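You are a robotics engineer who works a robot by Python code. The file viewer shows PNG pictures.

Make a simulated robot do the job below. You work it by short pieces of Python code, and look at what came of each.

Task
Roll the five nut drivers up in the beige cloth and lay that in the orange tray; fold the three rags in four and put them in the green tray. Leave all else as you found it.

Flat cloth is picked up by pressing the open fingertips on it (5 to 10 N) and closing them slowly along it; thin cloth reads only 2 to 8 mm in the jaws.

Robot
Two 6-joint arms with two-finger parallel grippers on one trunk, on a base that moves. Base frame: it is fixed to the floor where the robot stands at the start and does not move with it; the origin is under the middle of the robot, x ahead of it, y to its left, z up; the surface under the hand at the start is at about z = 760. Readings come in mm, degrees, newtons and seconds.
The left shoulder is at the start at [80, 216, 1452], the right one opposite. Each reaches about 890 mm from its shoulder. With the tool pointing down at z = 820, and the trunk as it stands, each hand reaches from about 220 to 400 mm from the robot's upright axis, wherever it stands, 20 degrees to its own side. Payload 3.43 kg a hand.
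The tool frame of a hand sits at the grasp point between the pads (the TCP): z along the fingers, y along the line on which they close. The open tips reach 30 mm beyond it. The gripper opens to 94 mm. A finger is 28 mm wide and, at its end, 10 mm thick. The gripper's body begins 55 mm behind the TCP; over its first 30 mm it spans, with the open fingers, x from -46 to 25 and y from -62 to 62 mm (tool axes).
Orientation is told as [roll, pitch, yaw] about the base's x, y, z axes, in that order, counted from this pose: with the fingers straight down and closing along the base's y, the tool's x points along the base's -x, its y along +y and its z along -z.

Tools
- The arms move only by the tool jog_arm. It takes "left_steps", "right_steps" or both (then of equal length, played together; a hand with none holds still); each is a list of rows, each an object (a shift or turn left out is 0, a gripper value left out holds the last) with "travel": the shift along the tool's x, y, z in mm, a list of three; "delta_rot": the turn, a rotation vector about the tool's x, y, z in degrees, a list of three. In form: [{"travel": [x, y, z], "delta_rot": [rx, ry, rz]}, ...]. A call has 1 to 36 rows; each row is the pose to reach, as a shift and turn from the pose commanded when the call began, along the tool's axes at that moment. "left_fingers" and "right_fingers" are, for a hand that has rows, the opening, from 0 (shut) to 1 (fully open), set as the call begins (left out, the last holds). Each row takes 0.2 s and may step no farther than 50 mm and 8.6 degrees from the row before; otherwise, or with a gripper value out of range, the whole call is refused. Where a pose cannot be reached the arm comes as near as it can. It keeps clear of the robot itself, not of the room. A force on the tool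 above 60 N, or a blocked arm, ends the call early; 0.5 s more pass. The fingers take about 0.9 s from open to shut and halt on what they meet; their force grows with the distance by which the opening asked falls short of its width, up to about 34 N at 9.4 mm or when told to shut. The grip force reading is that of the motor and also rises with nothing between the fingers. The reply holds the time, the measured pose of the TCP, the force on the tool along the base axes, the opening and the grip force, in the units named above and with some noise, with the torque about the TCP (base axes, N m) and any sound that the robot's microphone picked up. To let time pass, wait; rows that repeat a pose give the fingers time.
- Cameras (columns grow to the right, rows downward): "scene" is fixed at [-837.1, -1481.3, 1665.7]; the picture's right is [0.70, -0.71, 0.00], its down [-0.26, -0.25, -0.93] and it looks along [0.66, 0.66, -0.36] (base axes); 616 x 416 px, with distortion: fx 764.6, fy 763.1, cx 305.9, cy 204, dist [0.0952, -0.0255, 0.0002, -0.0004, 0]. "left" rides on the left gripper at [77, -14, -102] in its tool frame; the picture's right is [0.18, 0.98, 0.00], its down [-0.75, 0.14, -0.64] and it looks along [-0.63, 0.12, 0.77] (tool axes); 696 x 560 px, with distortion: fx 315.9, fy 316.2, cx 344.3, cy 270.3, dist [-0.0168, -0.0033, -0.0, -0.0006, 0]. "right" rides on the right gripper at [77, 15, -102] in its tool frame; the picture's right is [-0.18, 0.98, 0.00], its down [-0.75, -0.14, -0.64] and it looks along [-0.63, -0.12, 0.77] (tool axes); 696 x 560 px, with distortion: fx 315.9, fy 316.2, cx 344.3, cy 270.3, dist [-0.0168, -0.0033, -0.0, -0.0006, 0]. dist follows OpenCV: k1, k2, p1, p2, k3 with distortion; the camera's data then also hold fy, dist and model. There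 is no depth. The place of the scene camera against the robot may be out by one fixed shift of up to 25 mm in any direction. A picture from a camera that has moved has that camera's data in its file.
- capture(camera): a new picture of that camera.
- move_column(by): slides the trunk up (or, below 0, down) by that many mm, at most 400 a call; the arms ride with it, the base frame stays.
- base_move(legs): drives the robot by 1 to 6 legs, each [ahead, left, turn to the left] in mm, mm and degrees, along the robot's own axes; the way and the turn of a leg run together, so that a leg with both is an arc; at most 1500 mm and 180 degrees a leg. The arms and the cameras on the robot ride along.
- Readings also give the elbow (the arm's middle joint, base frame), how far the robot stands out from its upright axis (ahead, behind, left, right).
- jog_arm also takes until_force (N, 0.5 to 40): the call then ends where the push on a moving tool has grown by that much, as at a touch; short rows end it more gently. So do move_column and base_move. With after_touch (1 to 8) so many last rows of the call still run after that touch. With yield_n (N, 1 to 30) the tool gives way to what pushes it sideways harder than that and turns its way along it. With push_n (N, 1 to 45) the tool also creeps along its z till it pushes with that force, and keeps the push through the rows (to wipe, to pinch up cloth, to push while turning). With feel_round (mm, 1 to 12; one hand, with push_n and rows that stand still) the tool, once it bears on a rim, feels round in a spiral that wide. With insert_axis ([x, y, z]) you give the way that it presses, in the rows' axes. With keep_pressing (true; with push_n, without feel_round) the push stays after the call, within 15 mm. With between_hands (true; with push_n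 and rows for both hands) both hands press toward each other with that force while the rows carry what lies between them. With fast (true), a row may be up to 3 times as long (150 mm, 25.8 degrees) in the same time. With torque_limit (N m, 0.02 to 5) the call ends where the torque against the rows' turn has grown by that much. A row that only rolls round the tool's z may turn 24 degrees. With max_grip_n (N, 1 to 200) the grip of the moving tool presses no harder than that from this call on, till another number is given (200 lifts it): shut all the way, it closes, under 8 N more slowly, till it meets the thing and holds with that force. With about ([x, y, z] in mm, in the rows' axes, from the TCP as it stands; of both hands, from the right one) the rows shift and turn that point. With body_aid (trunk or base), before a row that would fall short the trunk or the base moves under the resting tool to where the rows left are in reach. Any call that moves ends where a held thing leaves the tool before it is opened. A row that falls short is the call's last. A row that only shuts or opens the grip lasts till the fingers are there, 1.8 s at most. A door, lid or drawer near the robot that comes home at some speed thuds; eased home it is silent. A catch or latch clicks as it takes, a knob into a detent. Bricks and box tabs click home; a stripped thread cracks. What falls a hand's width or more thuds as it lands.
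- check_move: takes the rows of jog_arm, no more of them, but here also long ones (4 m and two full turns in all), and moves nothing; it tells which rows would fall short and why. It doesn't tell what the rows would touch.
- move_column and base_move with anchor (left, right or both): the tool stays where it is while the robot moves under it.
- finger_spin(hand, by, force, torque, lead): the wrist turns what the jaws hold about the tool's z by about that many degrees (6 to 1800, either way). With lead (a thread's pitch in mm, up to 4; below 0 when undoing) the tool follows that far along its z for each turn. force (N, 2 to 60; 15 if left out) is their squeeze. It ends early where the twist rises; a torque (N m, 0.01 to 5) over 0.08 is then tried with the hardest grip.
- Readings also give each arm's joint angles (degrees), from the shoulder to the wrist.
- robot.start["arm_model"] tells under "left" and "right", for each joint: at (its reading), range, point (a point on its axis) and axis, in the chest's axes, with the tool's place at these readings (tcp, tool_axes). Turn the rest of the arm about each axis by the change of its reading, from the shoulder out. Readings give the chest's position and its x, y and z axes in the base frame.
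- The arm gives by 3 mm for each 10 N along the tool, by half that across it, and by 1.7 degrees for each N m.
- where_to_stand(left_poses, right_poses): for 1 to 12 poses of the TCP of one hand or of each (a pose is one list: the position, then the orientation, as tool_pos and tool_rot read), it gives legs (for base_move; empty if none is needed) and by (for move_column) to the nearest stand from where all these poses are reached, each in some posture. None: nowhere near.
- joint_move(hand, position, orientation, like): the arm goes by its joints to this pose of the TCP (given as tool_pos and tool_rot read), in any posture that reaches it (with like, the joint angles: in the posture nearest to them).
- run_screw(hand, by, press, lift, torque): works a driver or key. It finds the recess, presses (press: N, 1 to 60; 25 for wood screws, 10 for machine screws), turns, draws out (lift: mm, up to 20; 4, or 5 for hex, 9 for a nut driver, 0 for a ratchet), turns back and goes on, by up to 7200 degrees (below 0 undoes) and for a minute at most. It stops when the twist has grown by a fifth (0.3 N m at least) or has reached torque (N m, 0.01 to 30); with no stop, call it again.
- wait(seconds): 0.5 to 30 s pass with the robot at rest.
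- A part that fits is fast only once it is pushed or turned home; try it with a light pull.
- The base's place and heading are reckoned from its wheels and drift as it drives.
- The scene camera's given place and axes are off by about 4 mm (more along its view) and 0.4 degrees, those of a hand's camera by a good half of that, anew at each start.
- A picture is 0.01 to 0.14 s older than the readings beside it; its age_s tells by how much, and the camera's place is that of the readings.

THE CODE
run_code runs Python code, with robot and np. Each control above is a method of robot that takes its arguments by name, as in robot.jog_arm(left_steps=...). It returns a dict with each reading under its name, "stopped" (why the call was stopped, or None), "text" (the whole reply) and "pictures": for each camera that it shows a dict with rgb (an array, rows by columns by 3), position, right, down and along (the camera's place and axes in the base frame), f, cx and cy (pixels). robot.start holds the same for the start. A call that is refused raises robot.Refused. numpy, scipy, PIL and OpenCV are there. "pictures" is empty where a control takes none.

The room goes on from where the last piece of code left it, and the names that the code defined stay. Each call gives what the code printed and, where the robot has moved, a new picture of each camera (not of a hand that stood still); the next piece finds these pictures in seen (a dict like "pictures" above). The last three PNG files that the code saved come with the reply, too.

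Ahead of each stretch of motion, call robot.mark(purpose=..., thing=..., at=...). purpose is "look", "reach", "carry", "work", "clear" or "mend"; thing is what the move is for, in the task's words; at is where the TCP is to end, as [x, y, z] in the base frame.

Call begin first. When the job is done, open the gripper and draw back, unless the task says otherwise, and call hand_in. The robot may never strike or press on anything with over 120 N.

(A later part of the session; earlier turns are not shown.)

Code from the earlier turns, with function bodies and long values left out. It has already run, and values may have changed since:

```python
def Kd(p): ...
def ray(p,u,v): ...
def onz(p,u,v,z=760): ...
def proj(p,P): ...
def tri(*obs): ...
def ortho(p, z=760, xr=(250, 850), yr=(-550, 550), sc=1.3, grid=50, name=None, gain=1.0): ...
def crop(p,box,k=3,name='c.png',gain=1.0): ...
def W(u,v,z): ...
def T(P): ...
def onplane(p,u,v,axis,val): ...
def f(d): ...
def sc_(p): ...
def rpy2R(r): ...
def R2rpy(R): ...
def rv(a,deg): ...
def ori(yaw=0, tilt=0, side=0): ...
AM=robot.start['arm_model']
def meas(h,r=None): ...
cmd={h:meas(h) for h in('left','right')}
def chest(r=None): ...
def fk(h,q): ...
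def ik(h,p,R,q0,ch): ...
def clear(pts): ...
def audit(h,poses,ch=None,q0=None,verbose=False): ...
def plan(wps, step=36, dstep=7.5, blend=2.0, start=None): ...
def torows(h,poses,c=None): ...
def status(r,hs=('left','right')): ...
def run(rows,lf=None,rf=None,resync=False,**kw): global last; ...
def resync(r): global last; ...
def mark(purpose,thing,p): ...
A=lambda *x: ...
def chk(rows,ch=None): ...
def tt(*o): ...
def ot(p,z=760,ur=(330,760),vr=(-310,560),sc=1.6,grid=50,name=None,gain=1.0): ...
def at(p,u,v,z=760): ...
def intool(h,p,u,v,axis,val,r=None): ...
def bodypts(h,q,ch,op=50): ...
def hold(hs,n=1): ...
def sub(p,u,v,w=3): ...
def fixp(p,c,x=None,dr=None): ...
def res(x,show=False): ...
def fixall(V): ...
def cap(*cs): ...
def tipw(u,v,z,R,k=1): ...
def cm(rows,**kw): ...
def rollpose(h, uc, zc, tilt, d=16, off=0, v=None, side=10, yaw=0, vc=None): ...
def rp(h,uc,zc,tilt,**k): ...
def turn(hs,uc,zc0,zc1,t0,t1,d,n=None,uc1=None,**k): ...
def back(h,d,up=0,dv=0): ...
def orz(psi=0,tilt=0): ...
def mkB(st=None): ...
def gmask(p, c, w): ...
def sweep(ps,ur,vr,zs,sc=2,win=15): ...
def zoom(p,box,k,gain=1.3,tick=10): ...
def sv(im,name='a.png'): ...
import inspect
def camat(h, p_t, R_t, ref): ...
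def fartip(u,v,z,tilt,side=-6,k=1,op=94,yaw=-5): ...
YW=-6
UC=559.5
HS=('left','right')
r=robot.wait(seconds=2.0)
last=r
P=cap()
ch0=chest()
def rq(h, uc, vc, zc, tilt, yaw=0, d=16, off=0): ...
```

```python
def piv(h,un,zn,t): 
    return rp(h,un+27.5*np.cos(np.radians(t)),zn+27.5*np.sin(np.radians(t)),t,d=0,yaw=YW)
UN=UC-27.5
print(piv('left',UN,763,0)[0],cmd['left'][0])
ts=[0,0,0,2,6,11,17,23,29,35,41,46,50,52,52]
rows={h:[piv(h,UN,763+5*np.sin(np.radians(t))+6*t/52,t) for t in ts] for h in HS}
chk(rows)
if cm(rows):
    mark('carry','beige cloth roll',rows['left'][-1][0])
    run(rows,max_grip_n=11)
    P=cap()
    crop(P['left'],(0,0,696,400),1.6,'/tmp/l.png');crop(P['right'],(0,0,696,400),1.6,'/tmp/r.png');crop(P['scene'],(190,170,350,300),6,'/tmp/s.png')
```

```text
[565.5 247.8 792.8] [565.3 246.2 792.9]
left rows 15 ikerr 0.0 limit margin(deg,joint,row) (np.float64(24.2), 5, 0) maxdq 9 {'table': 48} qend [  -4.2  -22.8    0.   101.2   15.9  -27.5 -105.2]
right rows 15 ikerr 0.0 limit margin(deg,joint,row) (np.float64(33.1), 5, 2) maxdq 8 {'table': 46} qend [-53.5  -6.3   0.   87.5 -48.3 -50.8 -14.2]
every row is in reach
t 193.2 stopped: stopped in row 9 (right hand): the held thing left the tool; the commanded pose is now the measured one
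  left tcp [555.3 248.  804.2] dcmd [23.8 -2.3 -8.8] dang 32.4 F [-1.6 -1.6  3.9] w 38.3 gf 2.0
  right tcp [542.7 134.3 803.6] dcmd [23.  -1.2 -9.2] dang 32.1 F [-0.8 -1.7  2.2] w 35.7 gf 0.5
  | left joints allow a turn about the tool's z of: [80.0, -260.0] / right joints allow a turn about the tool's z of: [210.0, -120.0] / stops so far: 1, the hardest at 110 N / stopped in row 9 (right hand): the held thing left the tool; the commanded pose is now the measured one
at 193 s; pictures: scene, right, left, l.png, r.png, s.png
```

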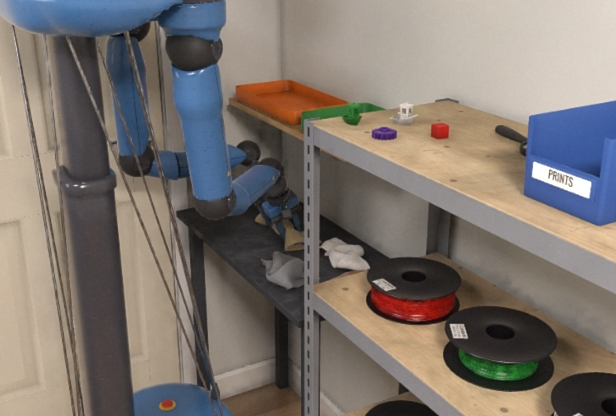

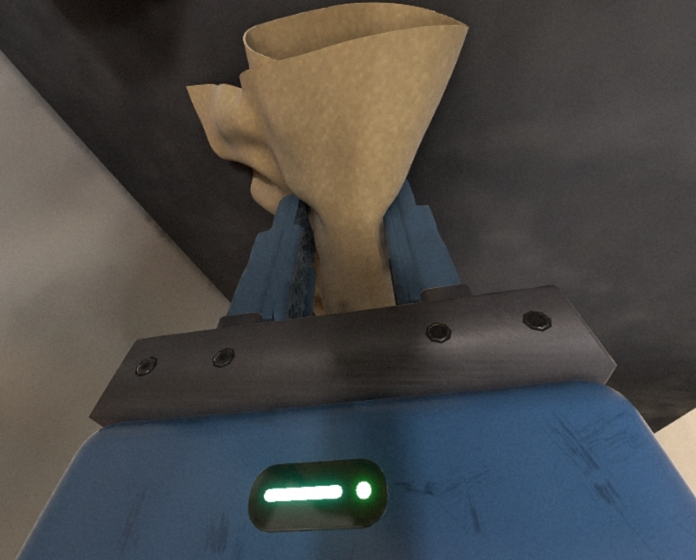

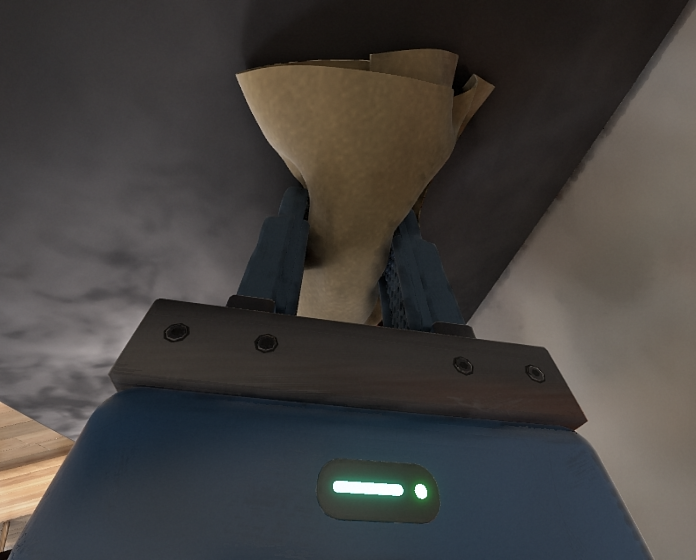

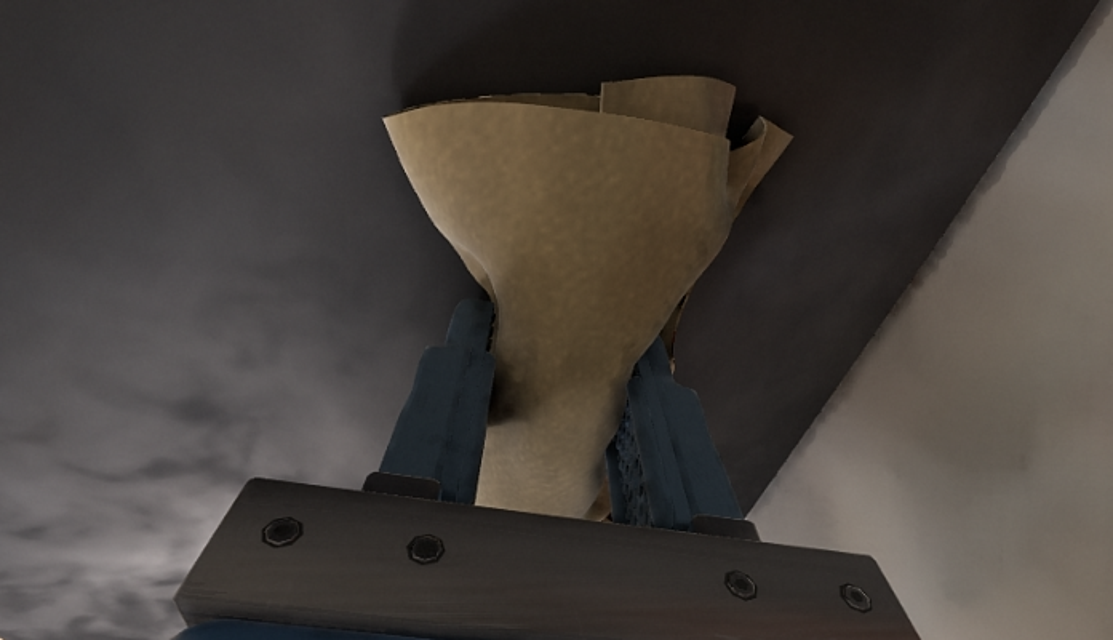

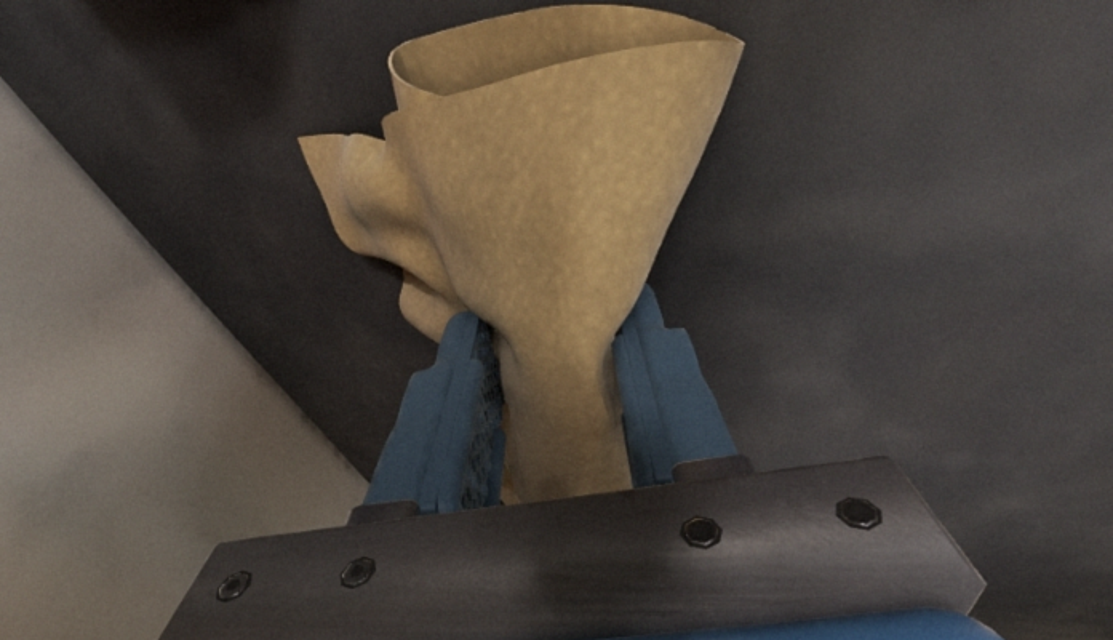

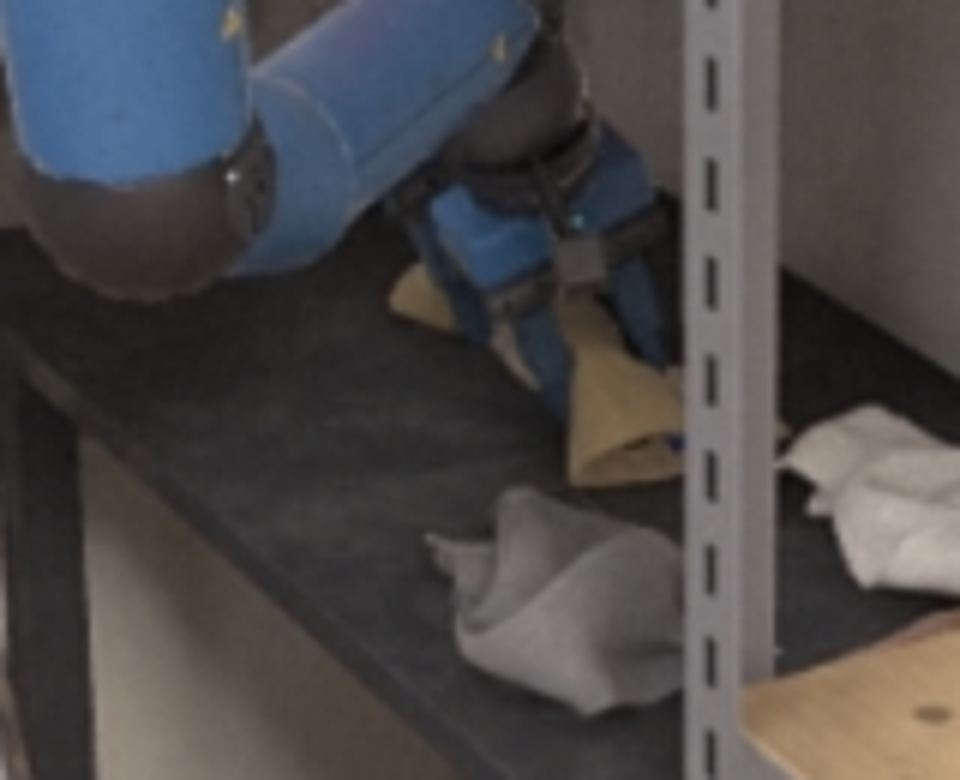

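```python
UC=562.5
mark('mend','beige cloth roll',rp('left',UC,762.5,0,d=0,yaw=YW)[0])
rows={h:[rp(h,u,z,t,d=0,yaw=YW) for u,z,t in[(559,778,19),(560,781,17),(561,780,12),(562,777,6),(UC,774,1),(UC,770,0),(UC,766,0),(UC,763.5,0),(UC,762.5,0)]] for h in HS}
for h in HS: print(cmd[h][0],rows[h][0][0])
run(rows,lf=78,rf=78,max_grip_n=200,until_force=8)
P=cap()
crop(P['left'],(0,0,696,400),1.6,'/tmp/l.png');crop(P['right'],(0,0,696,400),1.6,'/tmp/r.png');crop(P['scene'],(190,170,350,300),6,'/tmp/s.png')
```

```text
[555.3 248.  804.2] [555.3 248.8 806.2]
[542.7 134.3 803.6] [543.3 134.1 805.9]
t 195.6 stopped: None
  left tcp [566.8 248.1 793.1] dcmd [-1.7  0.2  0.8] dang 0.3 F [-0.7 -0.3  4.5] w 78.0 gf 0.2
  right tcp [555.5 133.5 793.4] dcmd [-0.9  0.4  1.4] dang 0.2 F [-0.1 -0.8  1.2] w 77.7 gf 0.1
  | left joints allow a turn about the tool's z of: [80.0, -260.0] / right joints allow a turn about the tool's z of: [220.0, -110.0] / stops so far: 1, the hardest at 110 N
at 196 s; pictures: scene, right, left, l.png, r.png, s.png
```

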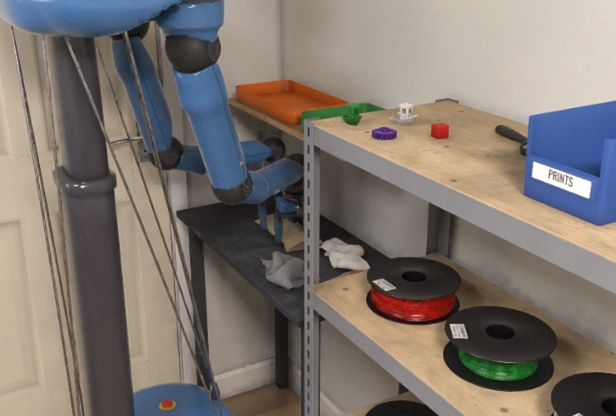

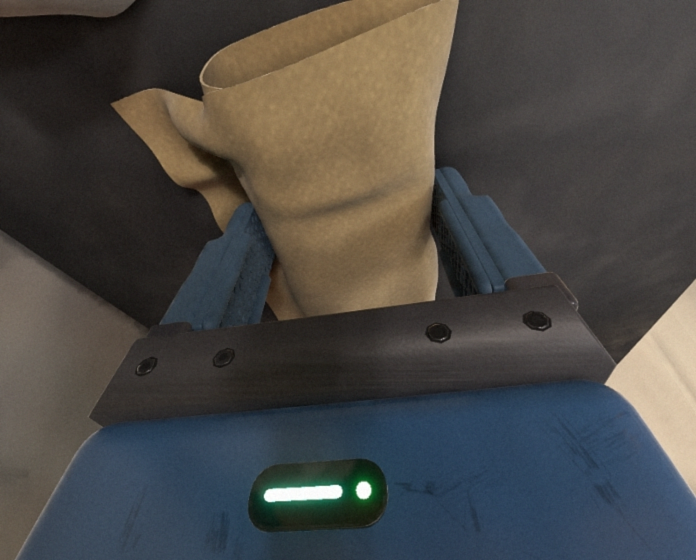

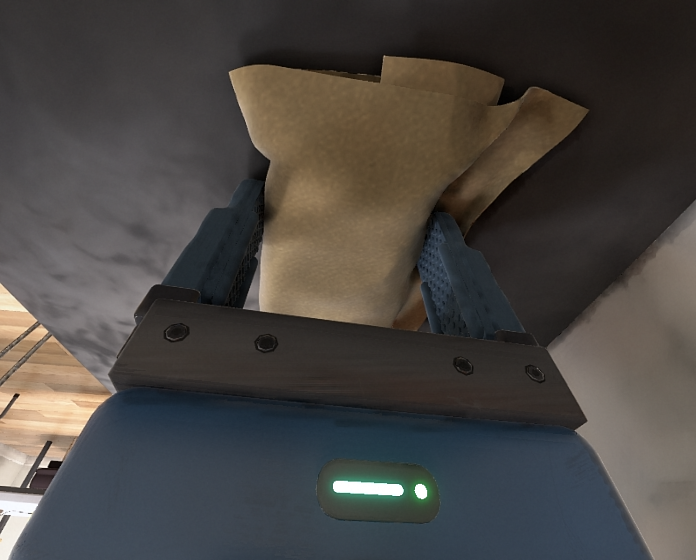

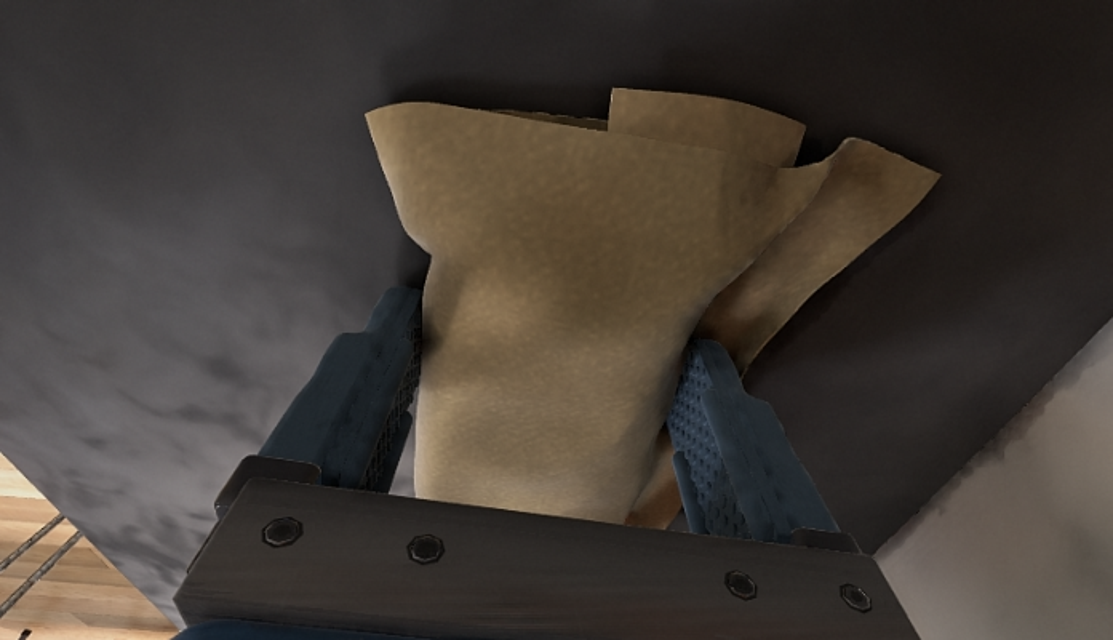

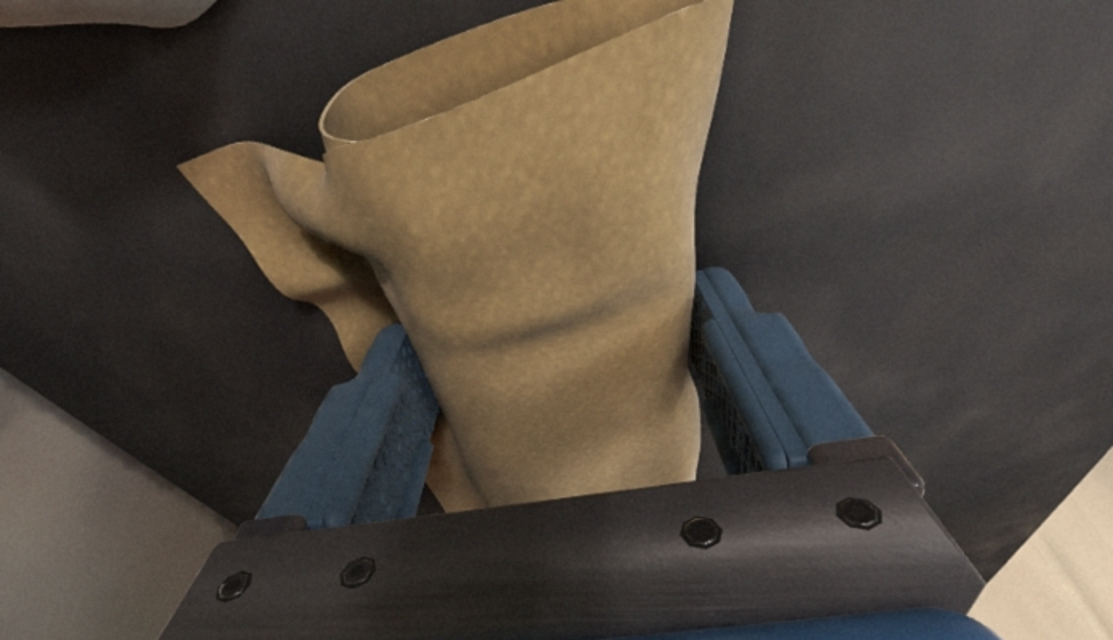

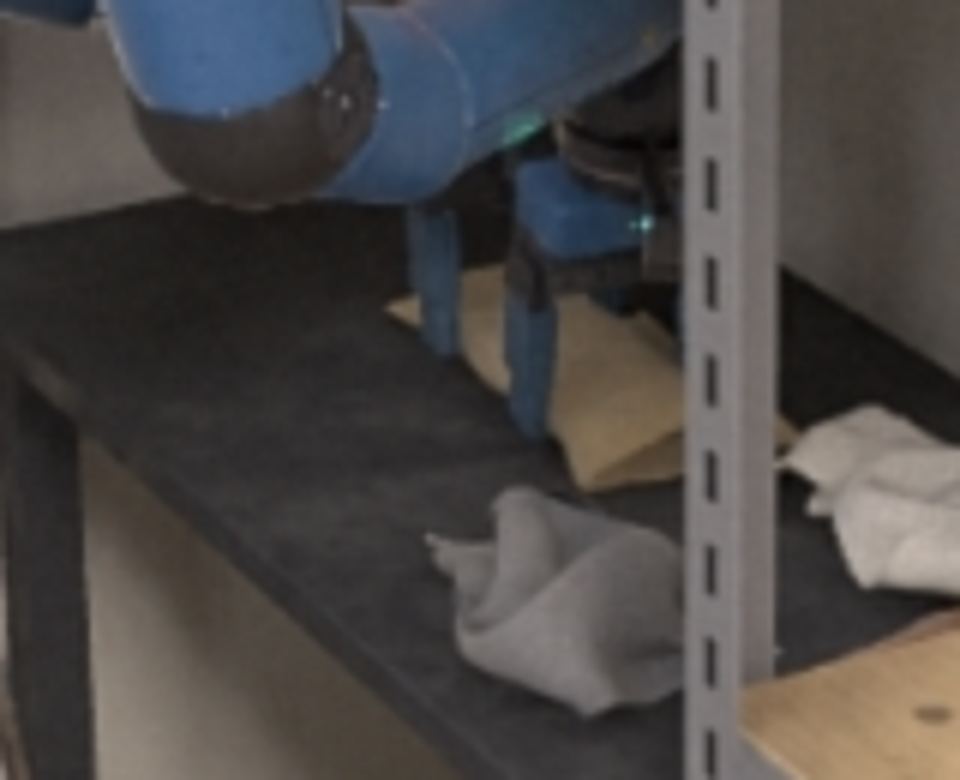

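```python
rows={h:[rp(h,UC,762,0,d=0,yaw=YW)]*8 for h in HS}
run(rows,lf=0,rf=0,max_grip_n=22)
P=cap()
crop(P['left'],(0,0,696,400),1.6,'/tmp/l.png');crop(P['right'],(0,0,696,400),1.6,'/tmp/r.png');crop(P['scene'],(230,190,330,270),10,'/tmp/s.png')
```

```text
t 199.4 stopped: None
  left tcp [567.4 248.3 793. ] dcmd [-1.1  0.5  1.2] dang 0.2 F [0.2 0.6 5.3] w 38.0 gf 19.4
  right tcp [555.8 133.2 793.8] dcmd [-0.6  0.1  2.3] dang 0.5 F [ 1.6 -0.3  3.5] w 29.9 gf 20.3
  | left joints allow a turn about the tool's z of: [80.0, -260.0] / right joints allow a turn about the tool's z of: [220.0, -110.0] / stops so far: 1, the hardest at 110 N
at 199 s; pictures: scene, right, left, l.png, r.png, s.png
```

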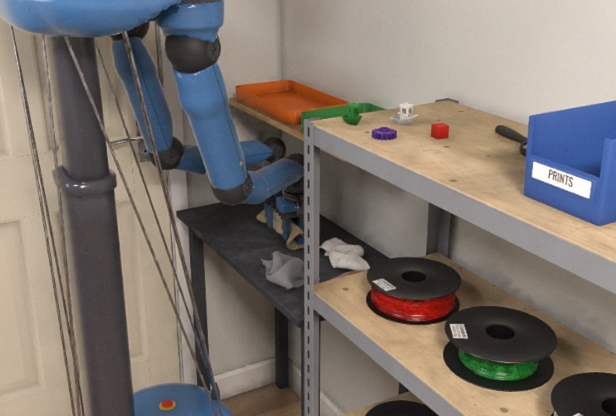

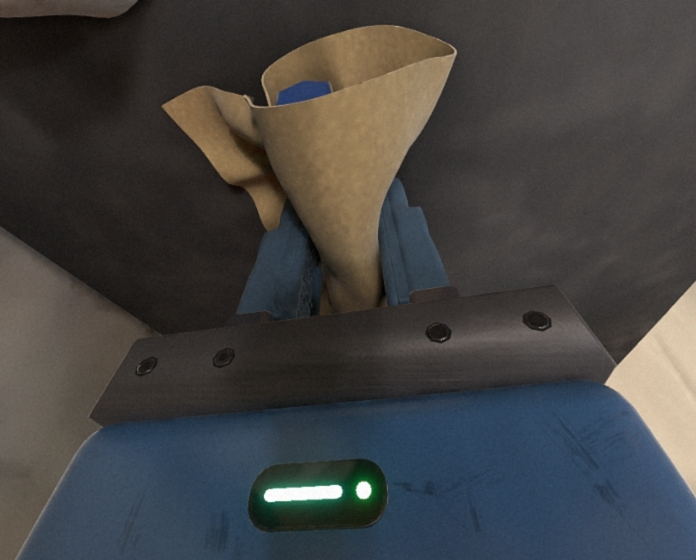

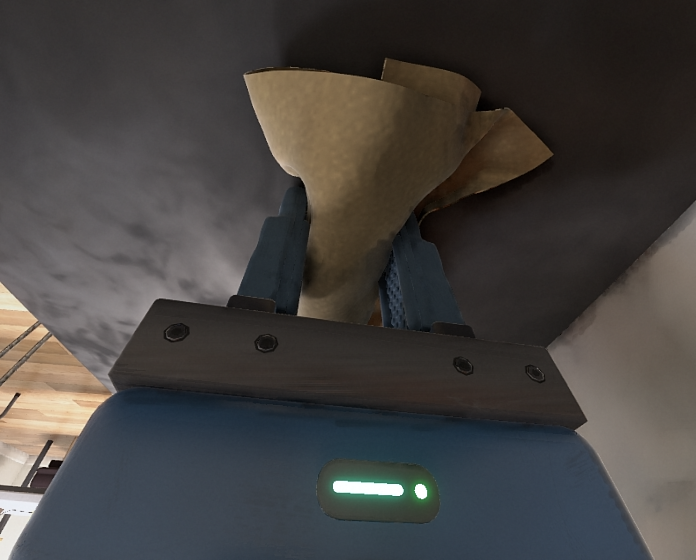

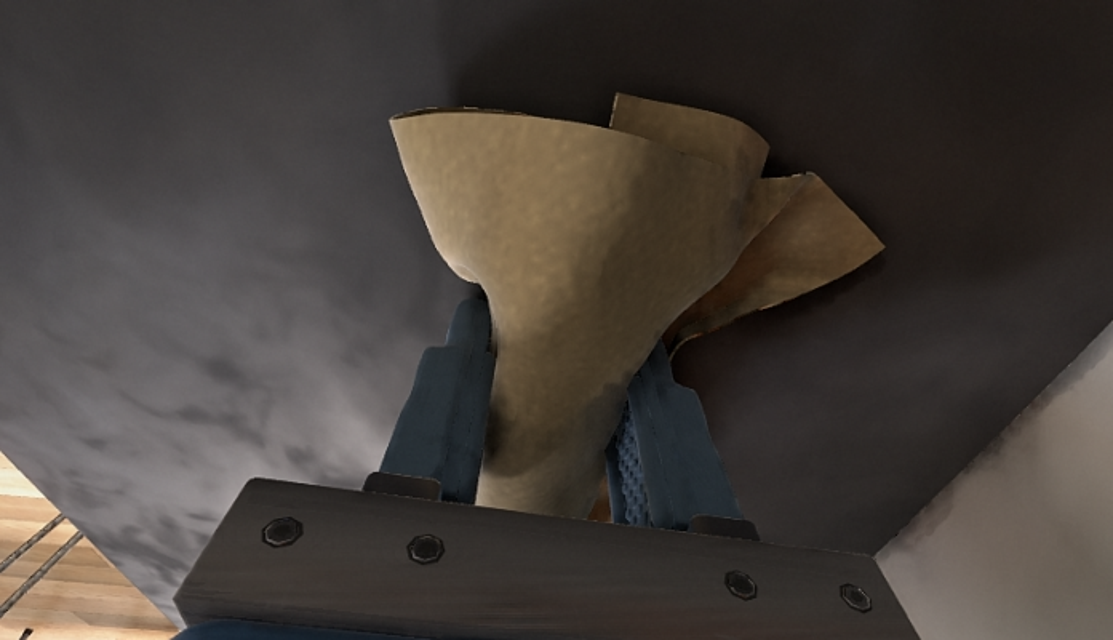

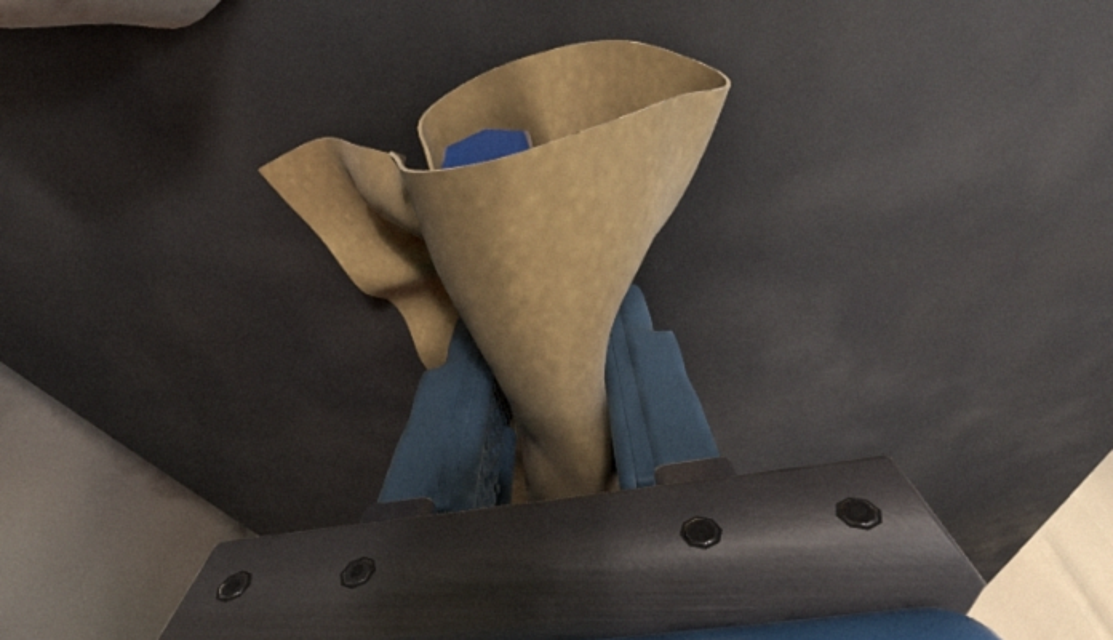

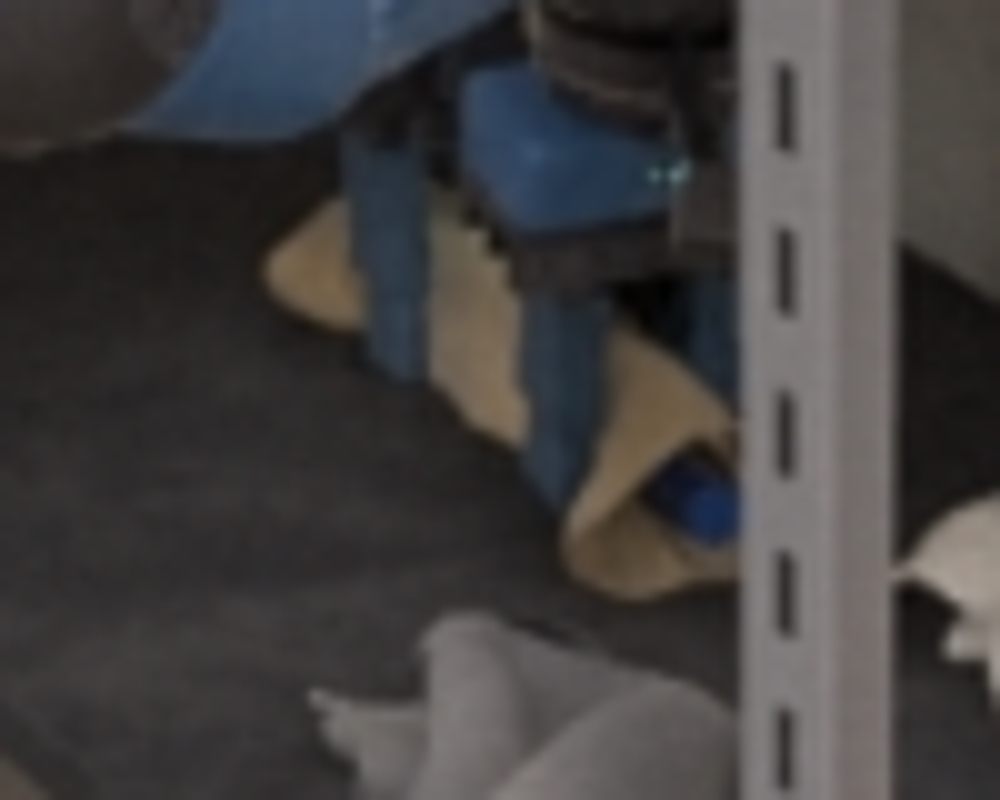

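```python
rows={h:[rp(h,UC,z,0,d=0,yaw=YW) for z in (763,765,768,772,777,783,789,793,794)] for h in HS}
mark('carry','beige cloth roll',rows['left'][-1][0])
run(rows)
P=cap()
crop(P['left'],(0,0,696,400),1.6,'/tmp/l.png');crop(P['right'],(0,0,696,400),1.6,'/tmp/r.png');crop(P['scene'],(230,190,330,270),10,'/tmp/s.png')
```

```text
t 202.4 stopped: None
  left tcp [567.5 248.  823.7] dcmd [-0.9  0.2 -0.1] dang 0.8 F [-0.6  2.4 -0.5] w 37.1 gf 19.8
  right tcp [555.9 133.4 824.2] dcmd [-0.5  0.3  0.7] dang 0.2 F [ 0.6 -0.6 -2.4] w 29.6 gf 18.8
  | left joints allow a turn about the tool's z of: [80.0, -260.0] / right joints allow a turn about the tool's z of: [220.0, -120.0] / stops so far: 1, the hardest at 110 N
at 202 s; pictures: scene, right, left, l.png, r.png, s.png
```

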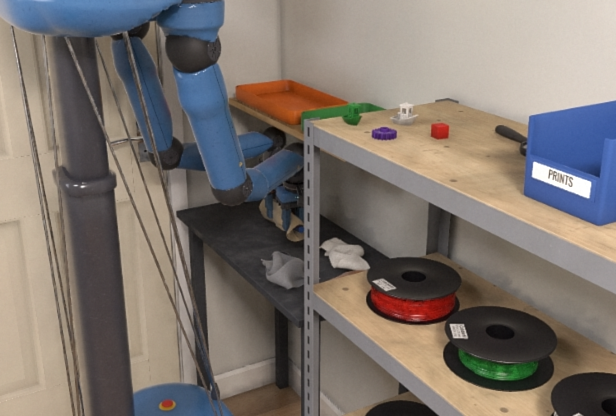

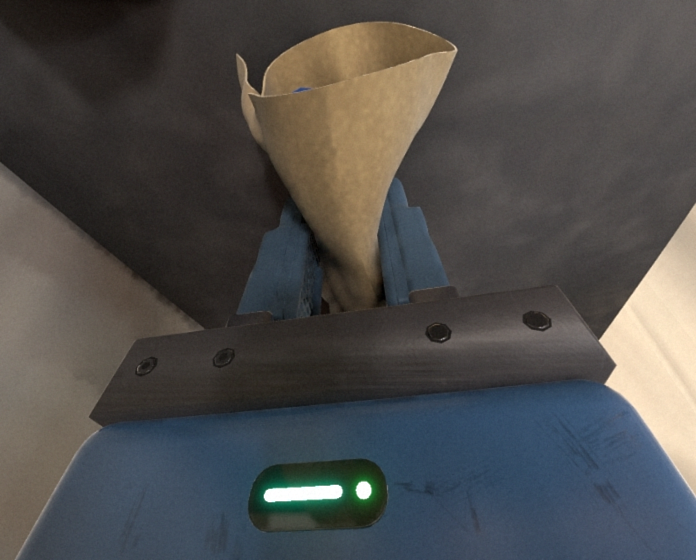

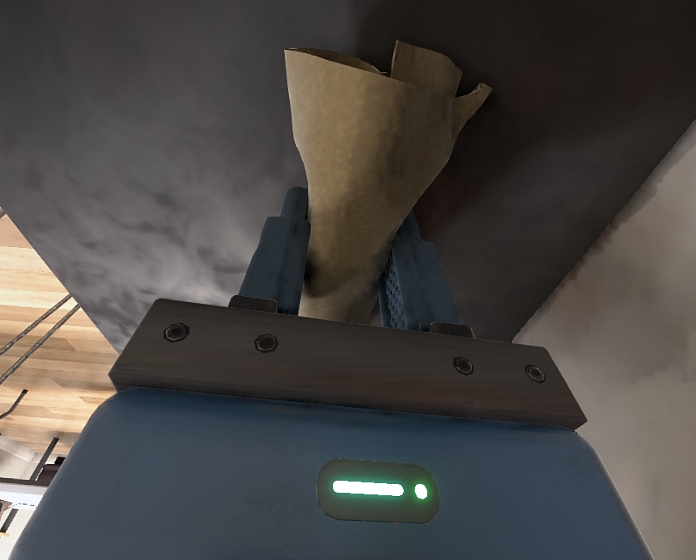

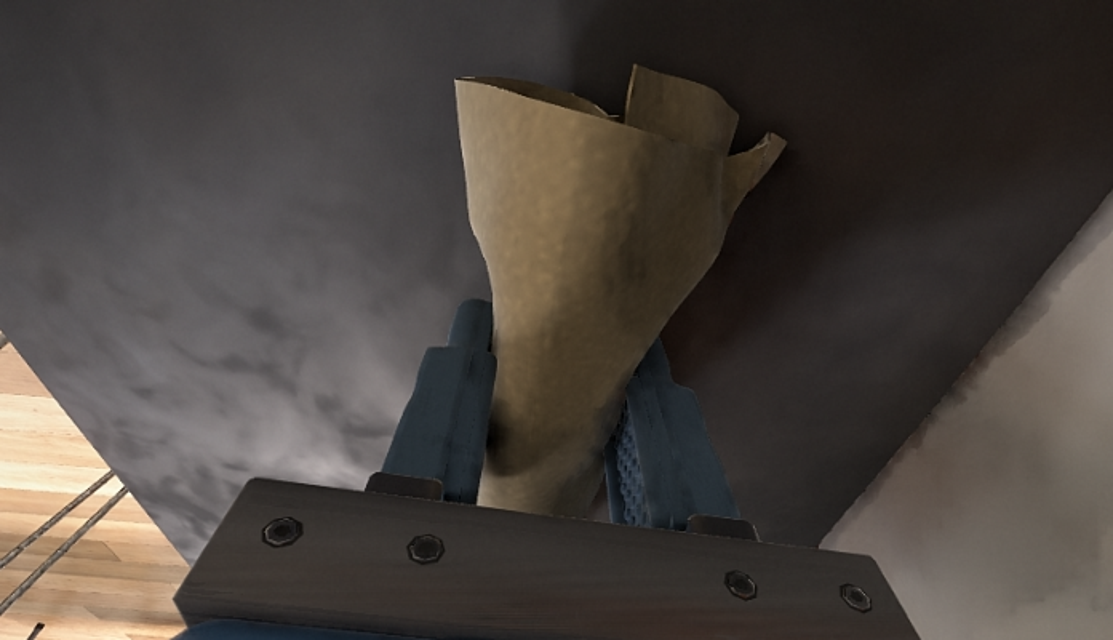

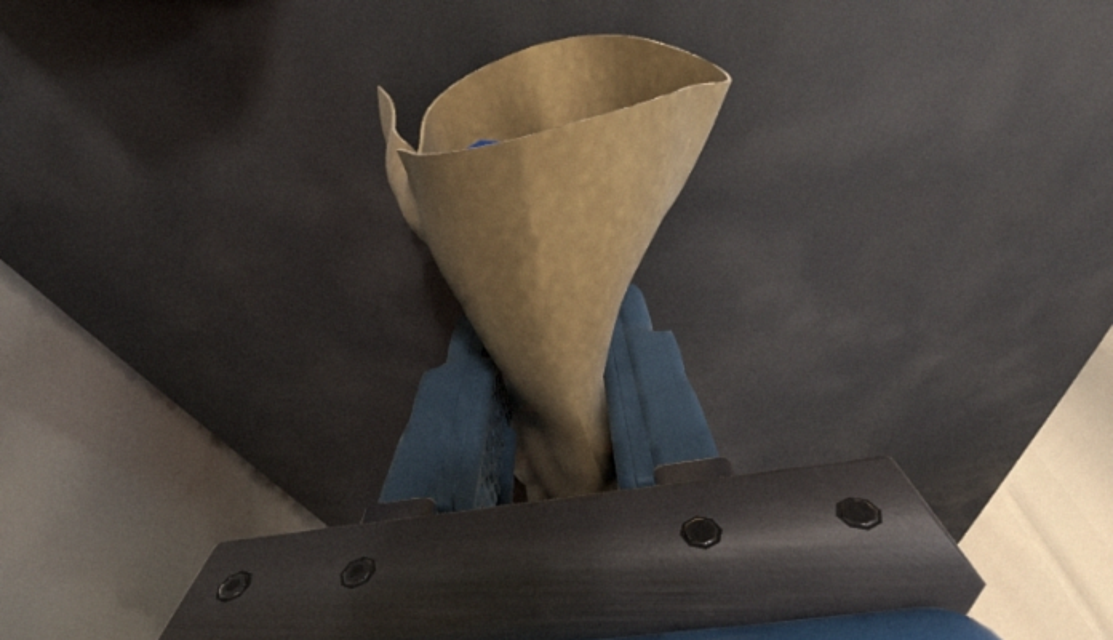

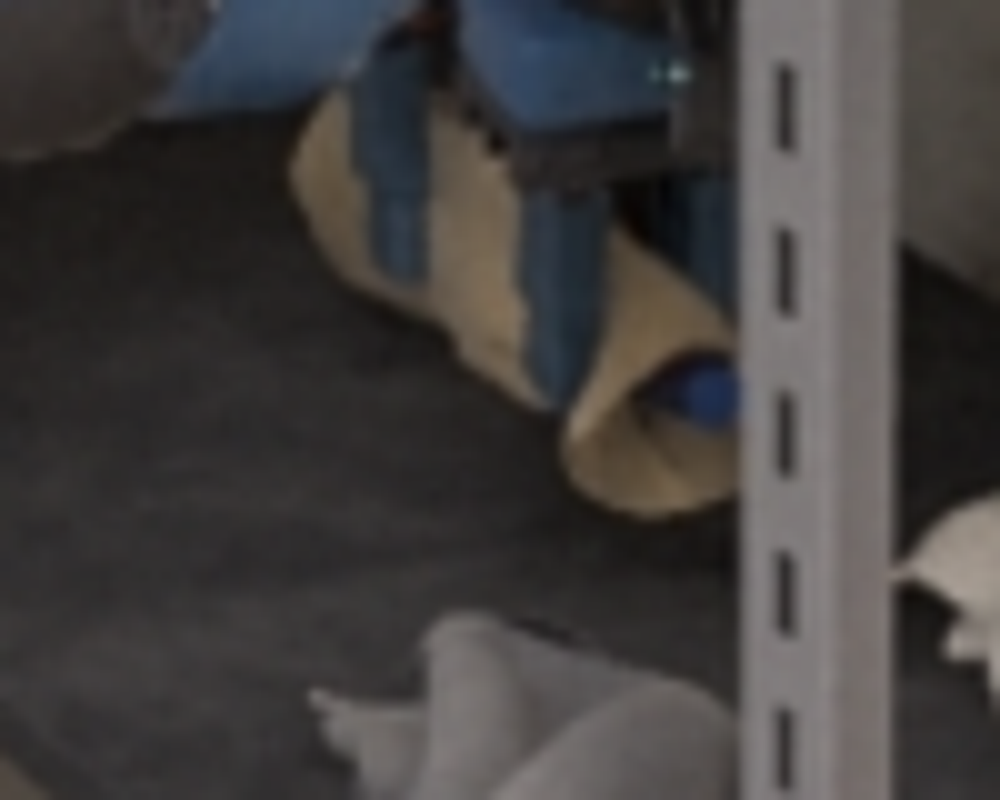

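```python
def rq(h,uc,vc,zc,tilt,yaw=0,d=15):
    p,R=rp(h,uc,zc,tilt,d=0,yaw=yaw)
    # grasp line passes d mm behind the tips
    zt=rv([0,0,1],yaw)@rv([0,1,0],-tilt)@A(0,0,-1)
    return p+zt*d+A(0,vc-191,0),R
print(rq('left',UC,191,809,0,YW)[0],cmd['left'][0])
rows=plan({h:[rq(h,UC-5,191,822,35,YW)+(0.7,)] for h in HS},dstep=7)
chk(rows)
mark('carry','beige cloth roll',rq('left',400,191,944,35,YW)[0])
r=run(rows)
if not r['stopped']:
    r=robot.base_move(legs=[[-160,0,0]]);resync(r)
    if not r['stopped']:
        r=robot.move_column(by=121);resync(r)
P=cap()
crop(P['scene'],(150,100,350,300),5,'/tmp/s.png')
```

```text
[568.5 247.8 823.8] [568.5 247.8 823.8]
left rows 10 ikerr 0.0 limit margin(deg,joint,row) (np.float64(19.6), 5, 0) maxdq 6 {'shelf': 37, 'trays': 58} qend [ -4.4 -14.4   0.  106.5   8.  -57.5 -95.5]
right rows 10 ikerr 0.0 limit margin(deg,joint,row) (np.float64(28.1), 5, 0) maxdq 4 {'shelf': 39, 'trays': 60} qend [-44.   -1.8   0.   94.2 -21.1 -62.3 -38.5]
t 204.8 stopped: None
  left tcp [553.5 249.2 834.6] dcmd [-1.6  0.5  0.4] dang 0.5 F [ 1.5  0.5 -1.4] w 36.5 gf 21.7
  right tcp [542.4 134.  835.6] dcmd [-0.7 -0.   1.7] dang 0.4 F [ 1.7 -2.1  0. ] w 24.6 gf 18.5
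  | left joints allow a turn about the tool's z of: [70.0, -260.0] / right joints allow a turn about the tool's z of: [210.0, -130.0] / stops so far: 1, the hardest at 110 N
t 210.7 stopped: None
  left tcp [389.  249.5 834.9] dcmd [0. 0. 0.] dang 0.0 F [ 0.8  0.7 -0.2] w 36.5 gf 21.0
  right tcp [378.1 134.2 835.4] dcmd [0. 0. 0.] dang 0.0 F [ 1.  -1.2  0.1] w 24.6 gf 18.3
  | stops so far: 1, the hardest at 110 N
  base [-64.6  88. ] -15.3 chest [ -67.5   89.1 1386.5]
t 212.8 stopped: None
  left tcp [389.3 249.4 955.4] dcmd [0. 0. 0.] dang 0.0 F [-1.9  2.8 -1.4] w 36.5 gf 20.8
  right tcp [378.4 134.4 956. ] dcmd [0. 0. 0.] dang 0.0 F [ 1.6 -2.1 -0.2] w 24.6 gf 18.4
  | stops so far: 1, the hardest at 110 N
  base [-64.4  88. ] -15.3 chest [ -67.1   89.2 1506.8]
at 213 s; pictures: scene, right, left, s.png
```

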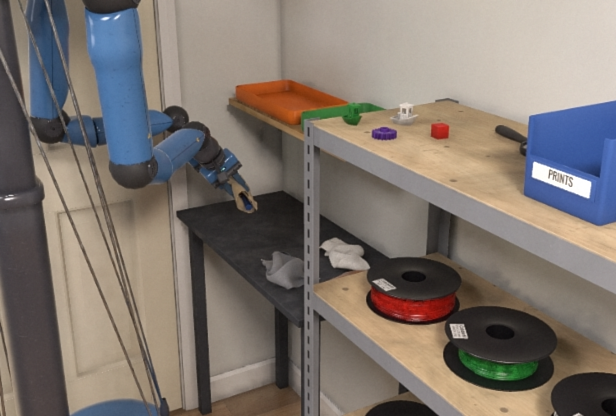

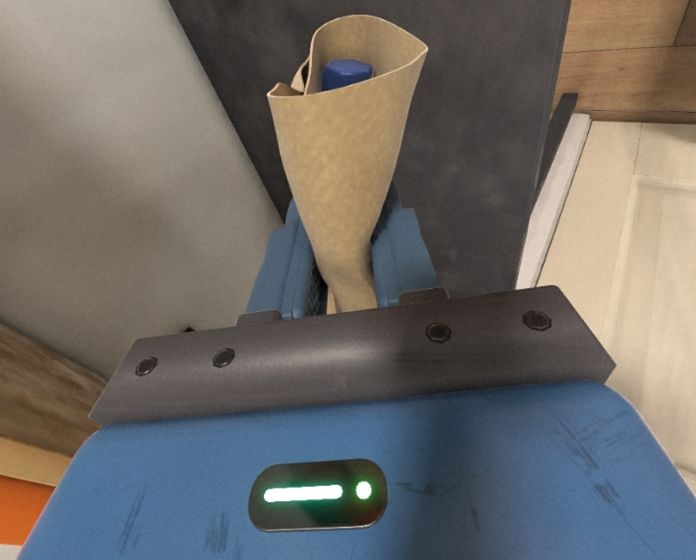

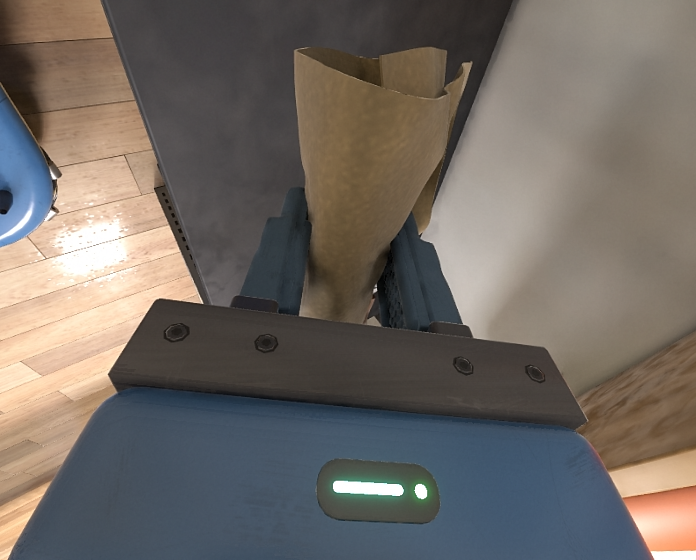

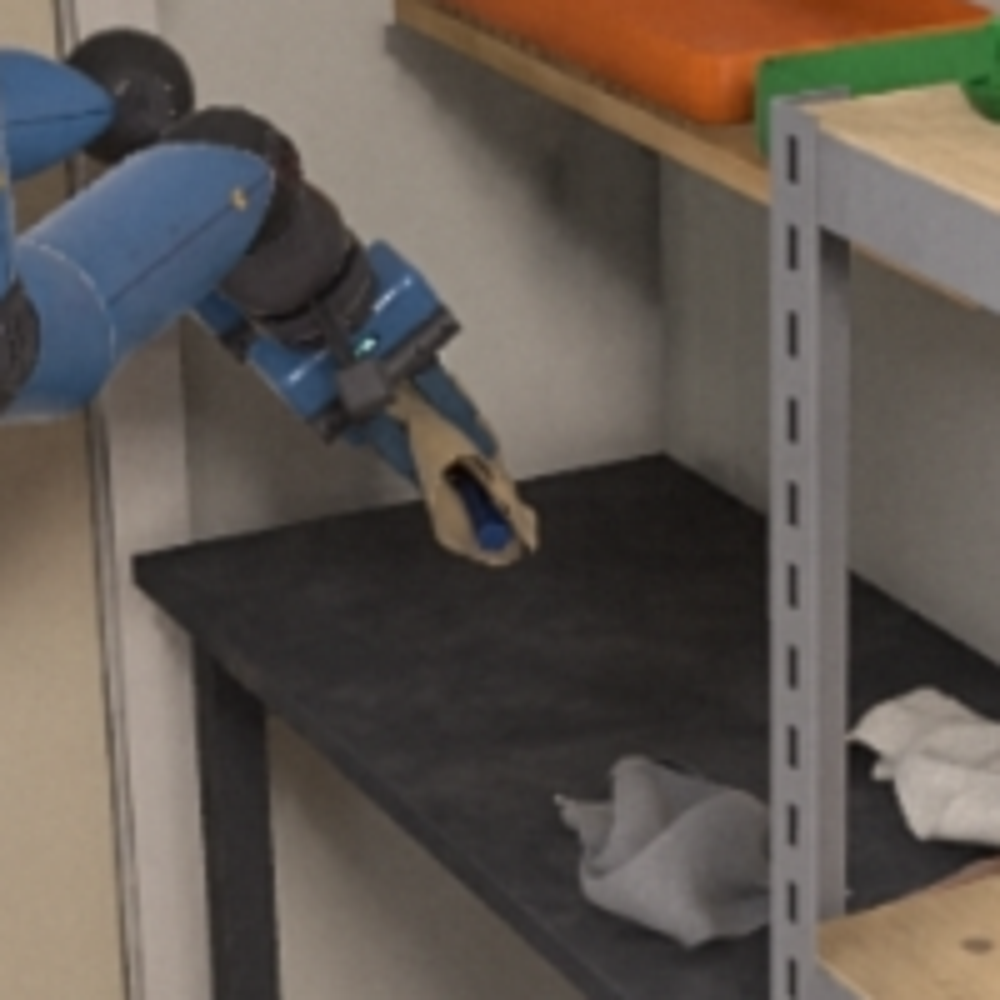

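```python
print('blue butt',tt((P['scene'],150+491/5,100+533/5),(P['right'],348,66)))
print('cloth low edge',tt((P['scene'],150+497/5,100+566/5),(P['right'],355,15)))
print('tips',[cmd[h][0]+30*cmd[h][1][:,2] for h in HS])
crop(P['scene'],(215,165,275,225),16,'/tmp/s.png',1.2)
crop(P['right'],(240,0,460,320),3,'/tmp/r.png',1.2)
crop(P['left'],(260,20,500,340),3,'/tmp/l.png',1.3)
P_high=P
```

```text
blue butt (array([387.9,  80.8, 915.8]), [0.3, 2.3])
cloth low edge (array([387.1,  69.1, 902.4]), [0.5, 3.8])
tips [array([405.9, 244.3, 930.9]), array([395.8, 138. , 931.8])]
at 213 s; pictures: s.png, r.png, l.png
```

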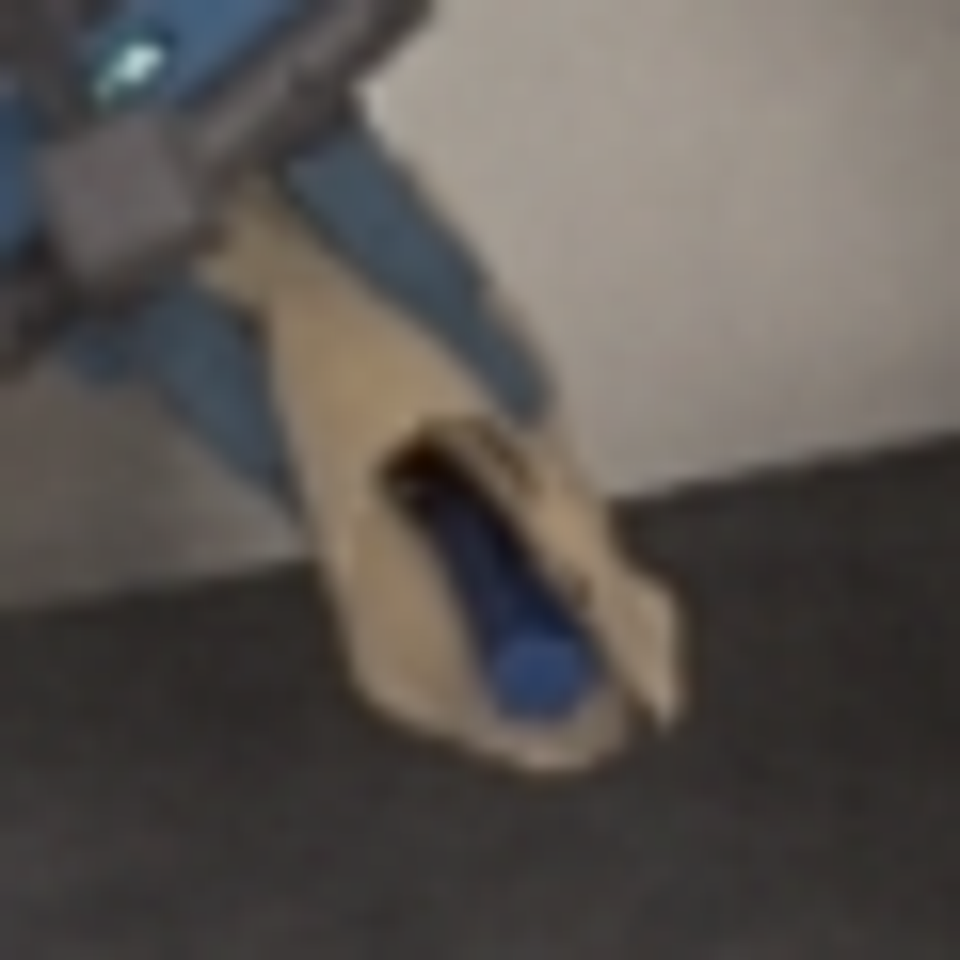

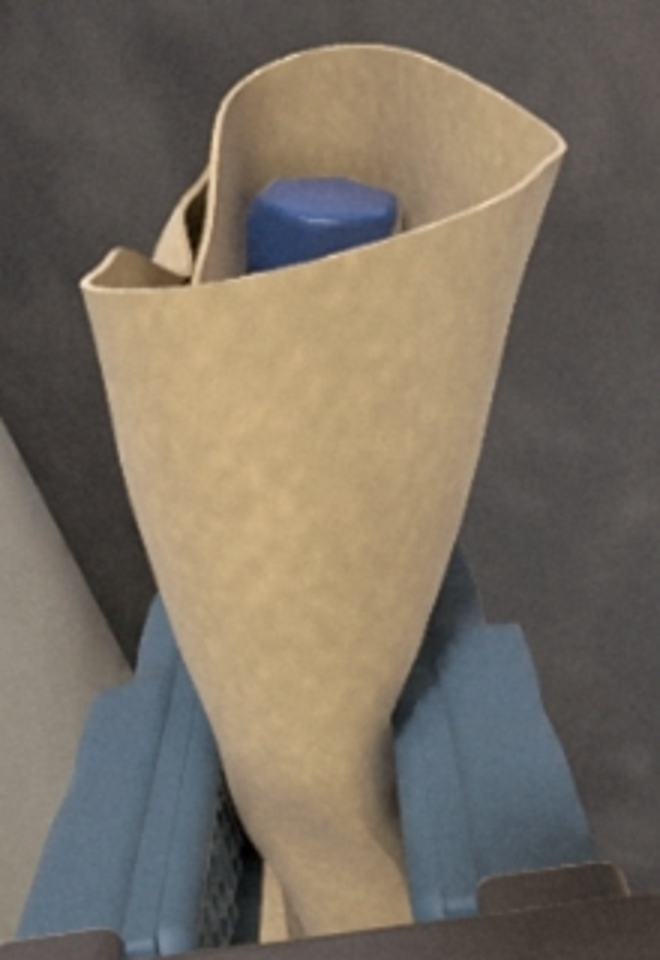

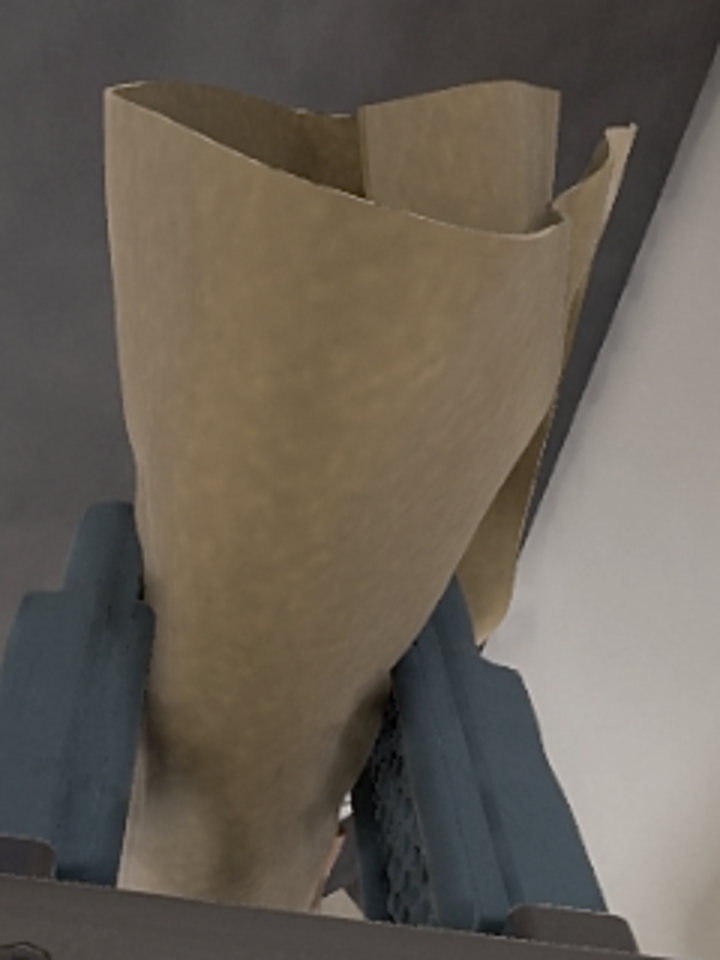

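```python
sv(zoom(P['scene'],(220,70,400,145),6),'/tmp/s.png')
ot(P['scene'],1158,(480,780),(-240,480),1.6,50,'/tmp/o.png',1.1)
```

```text
at 213 s; pictures: s.png, o.png
```

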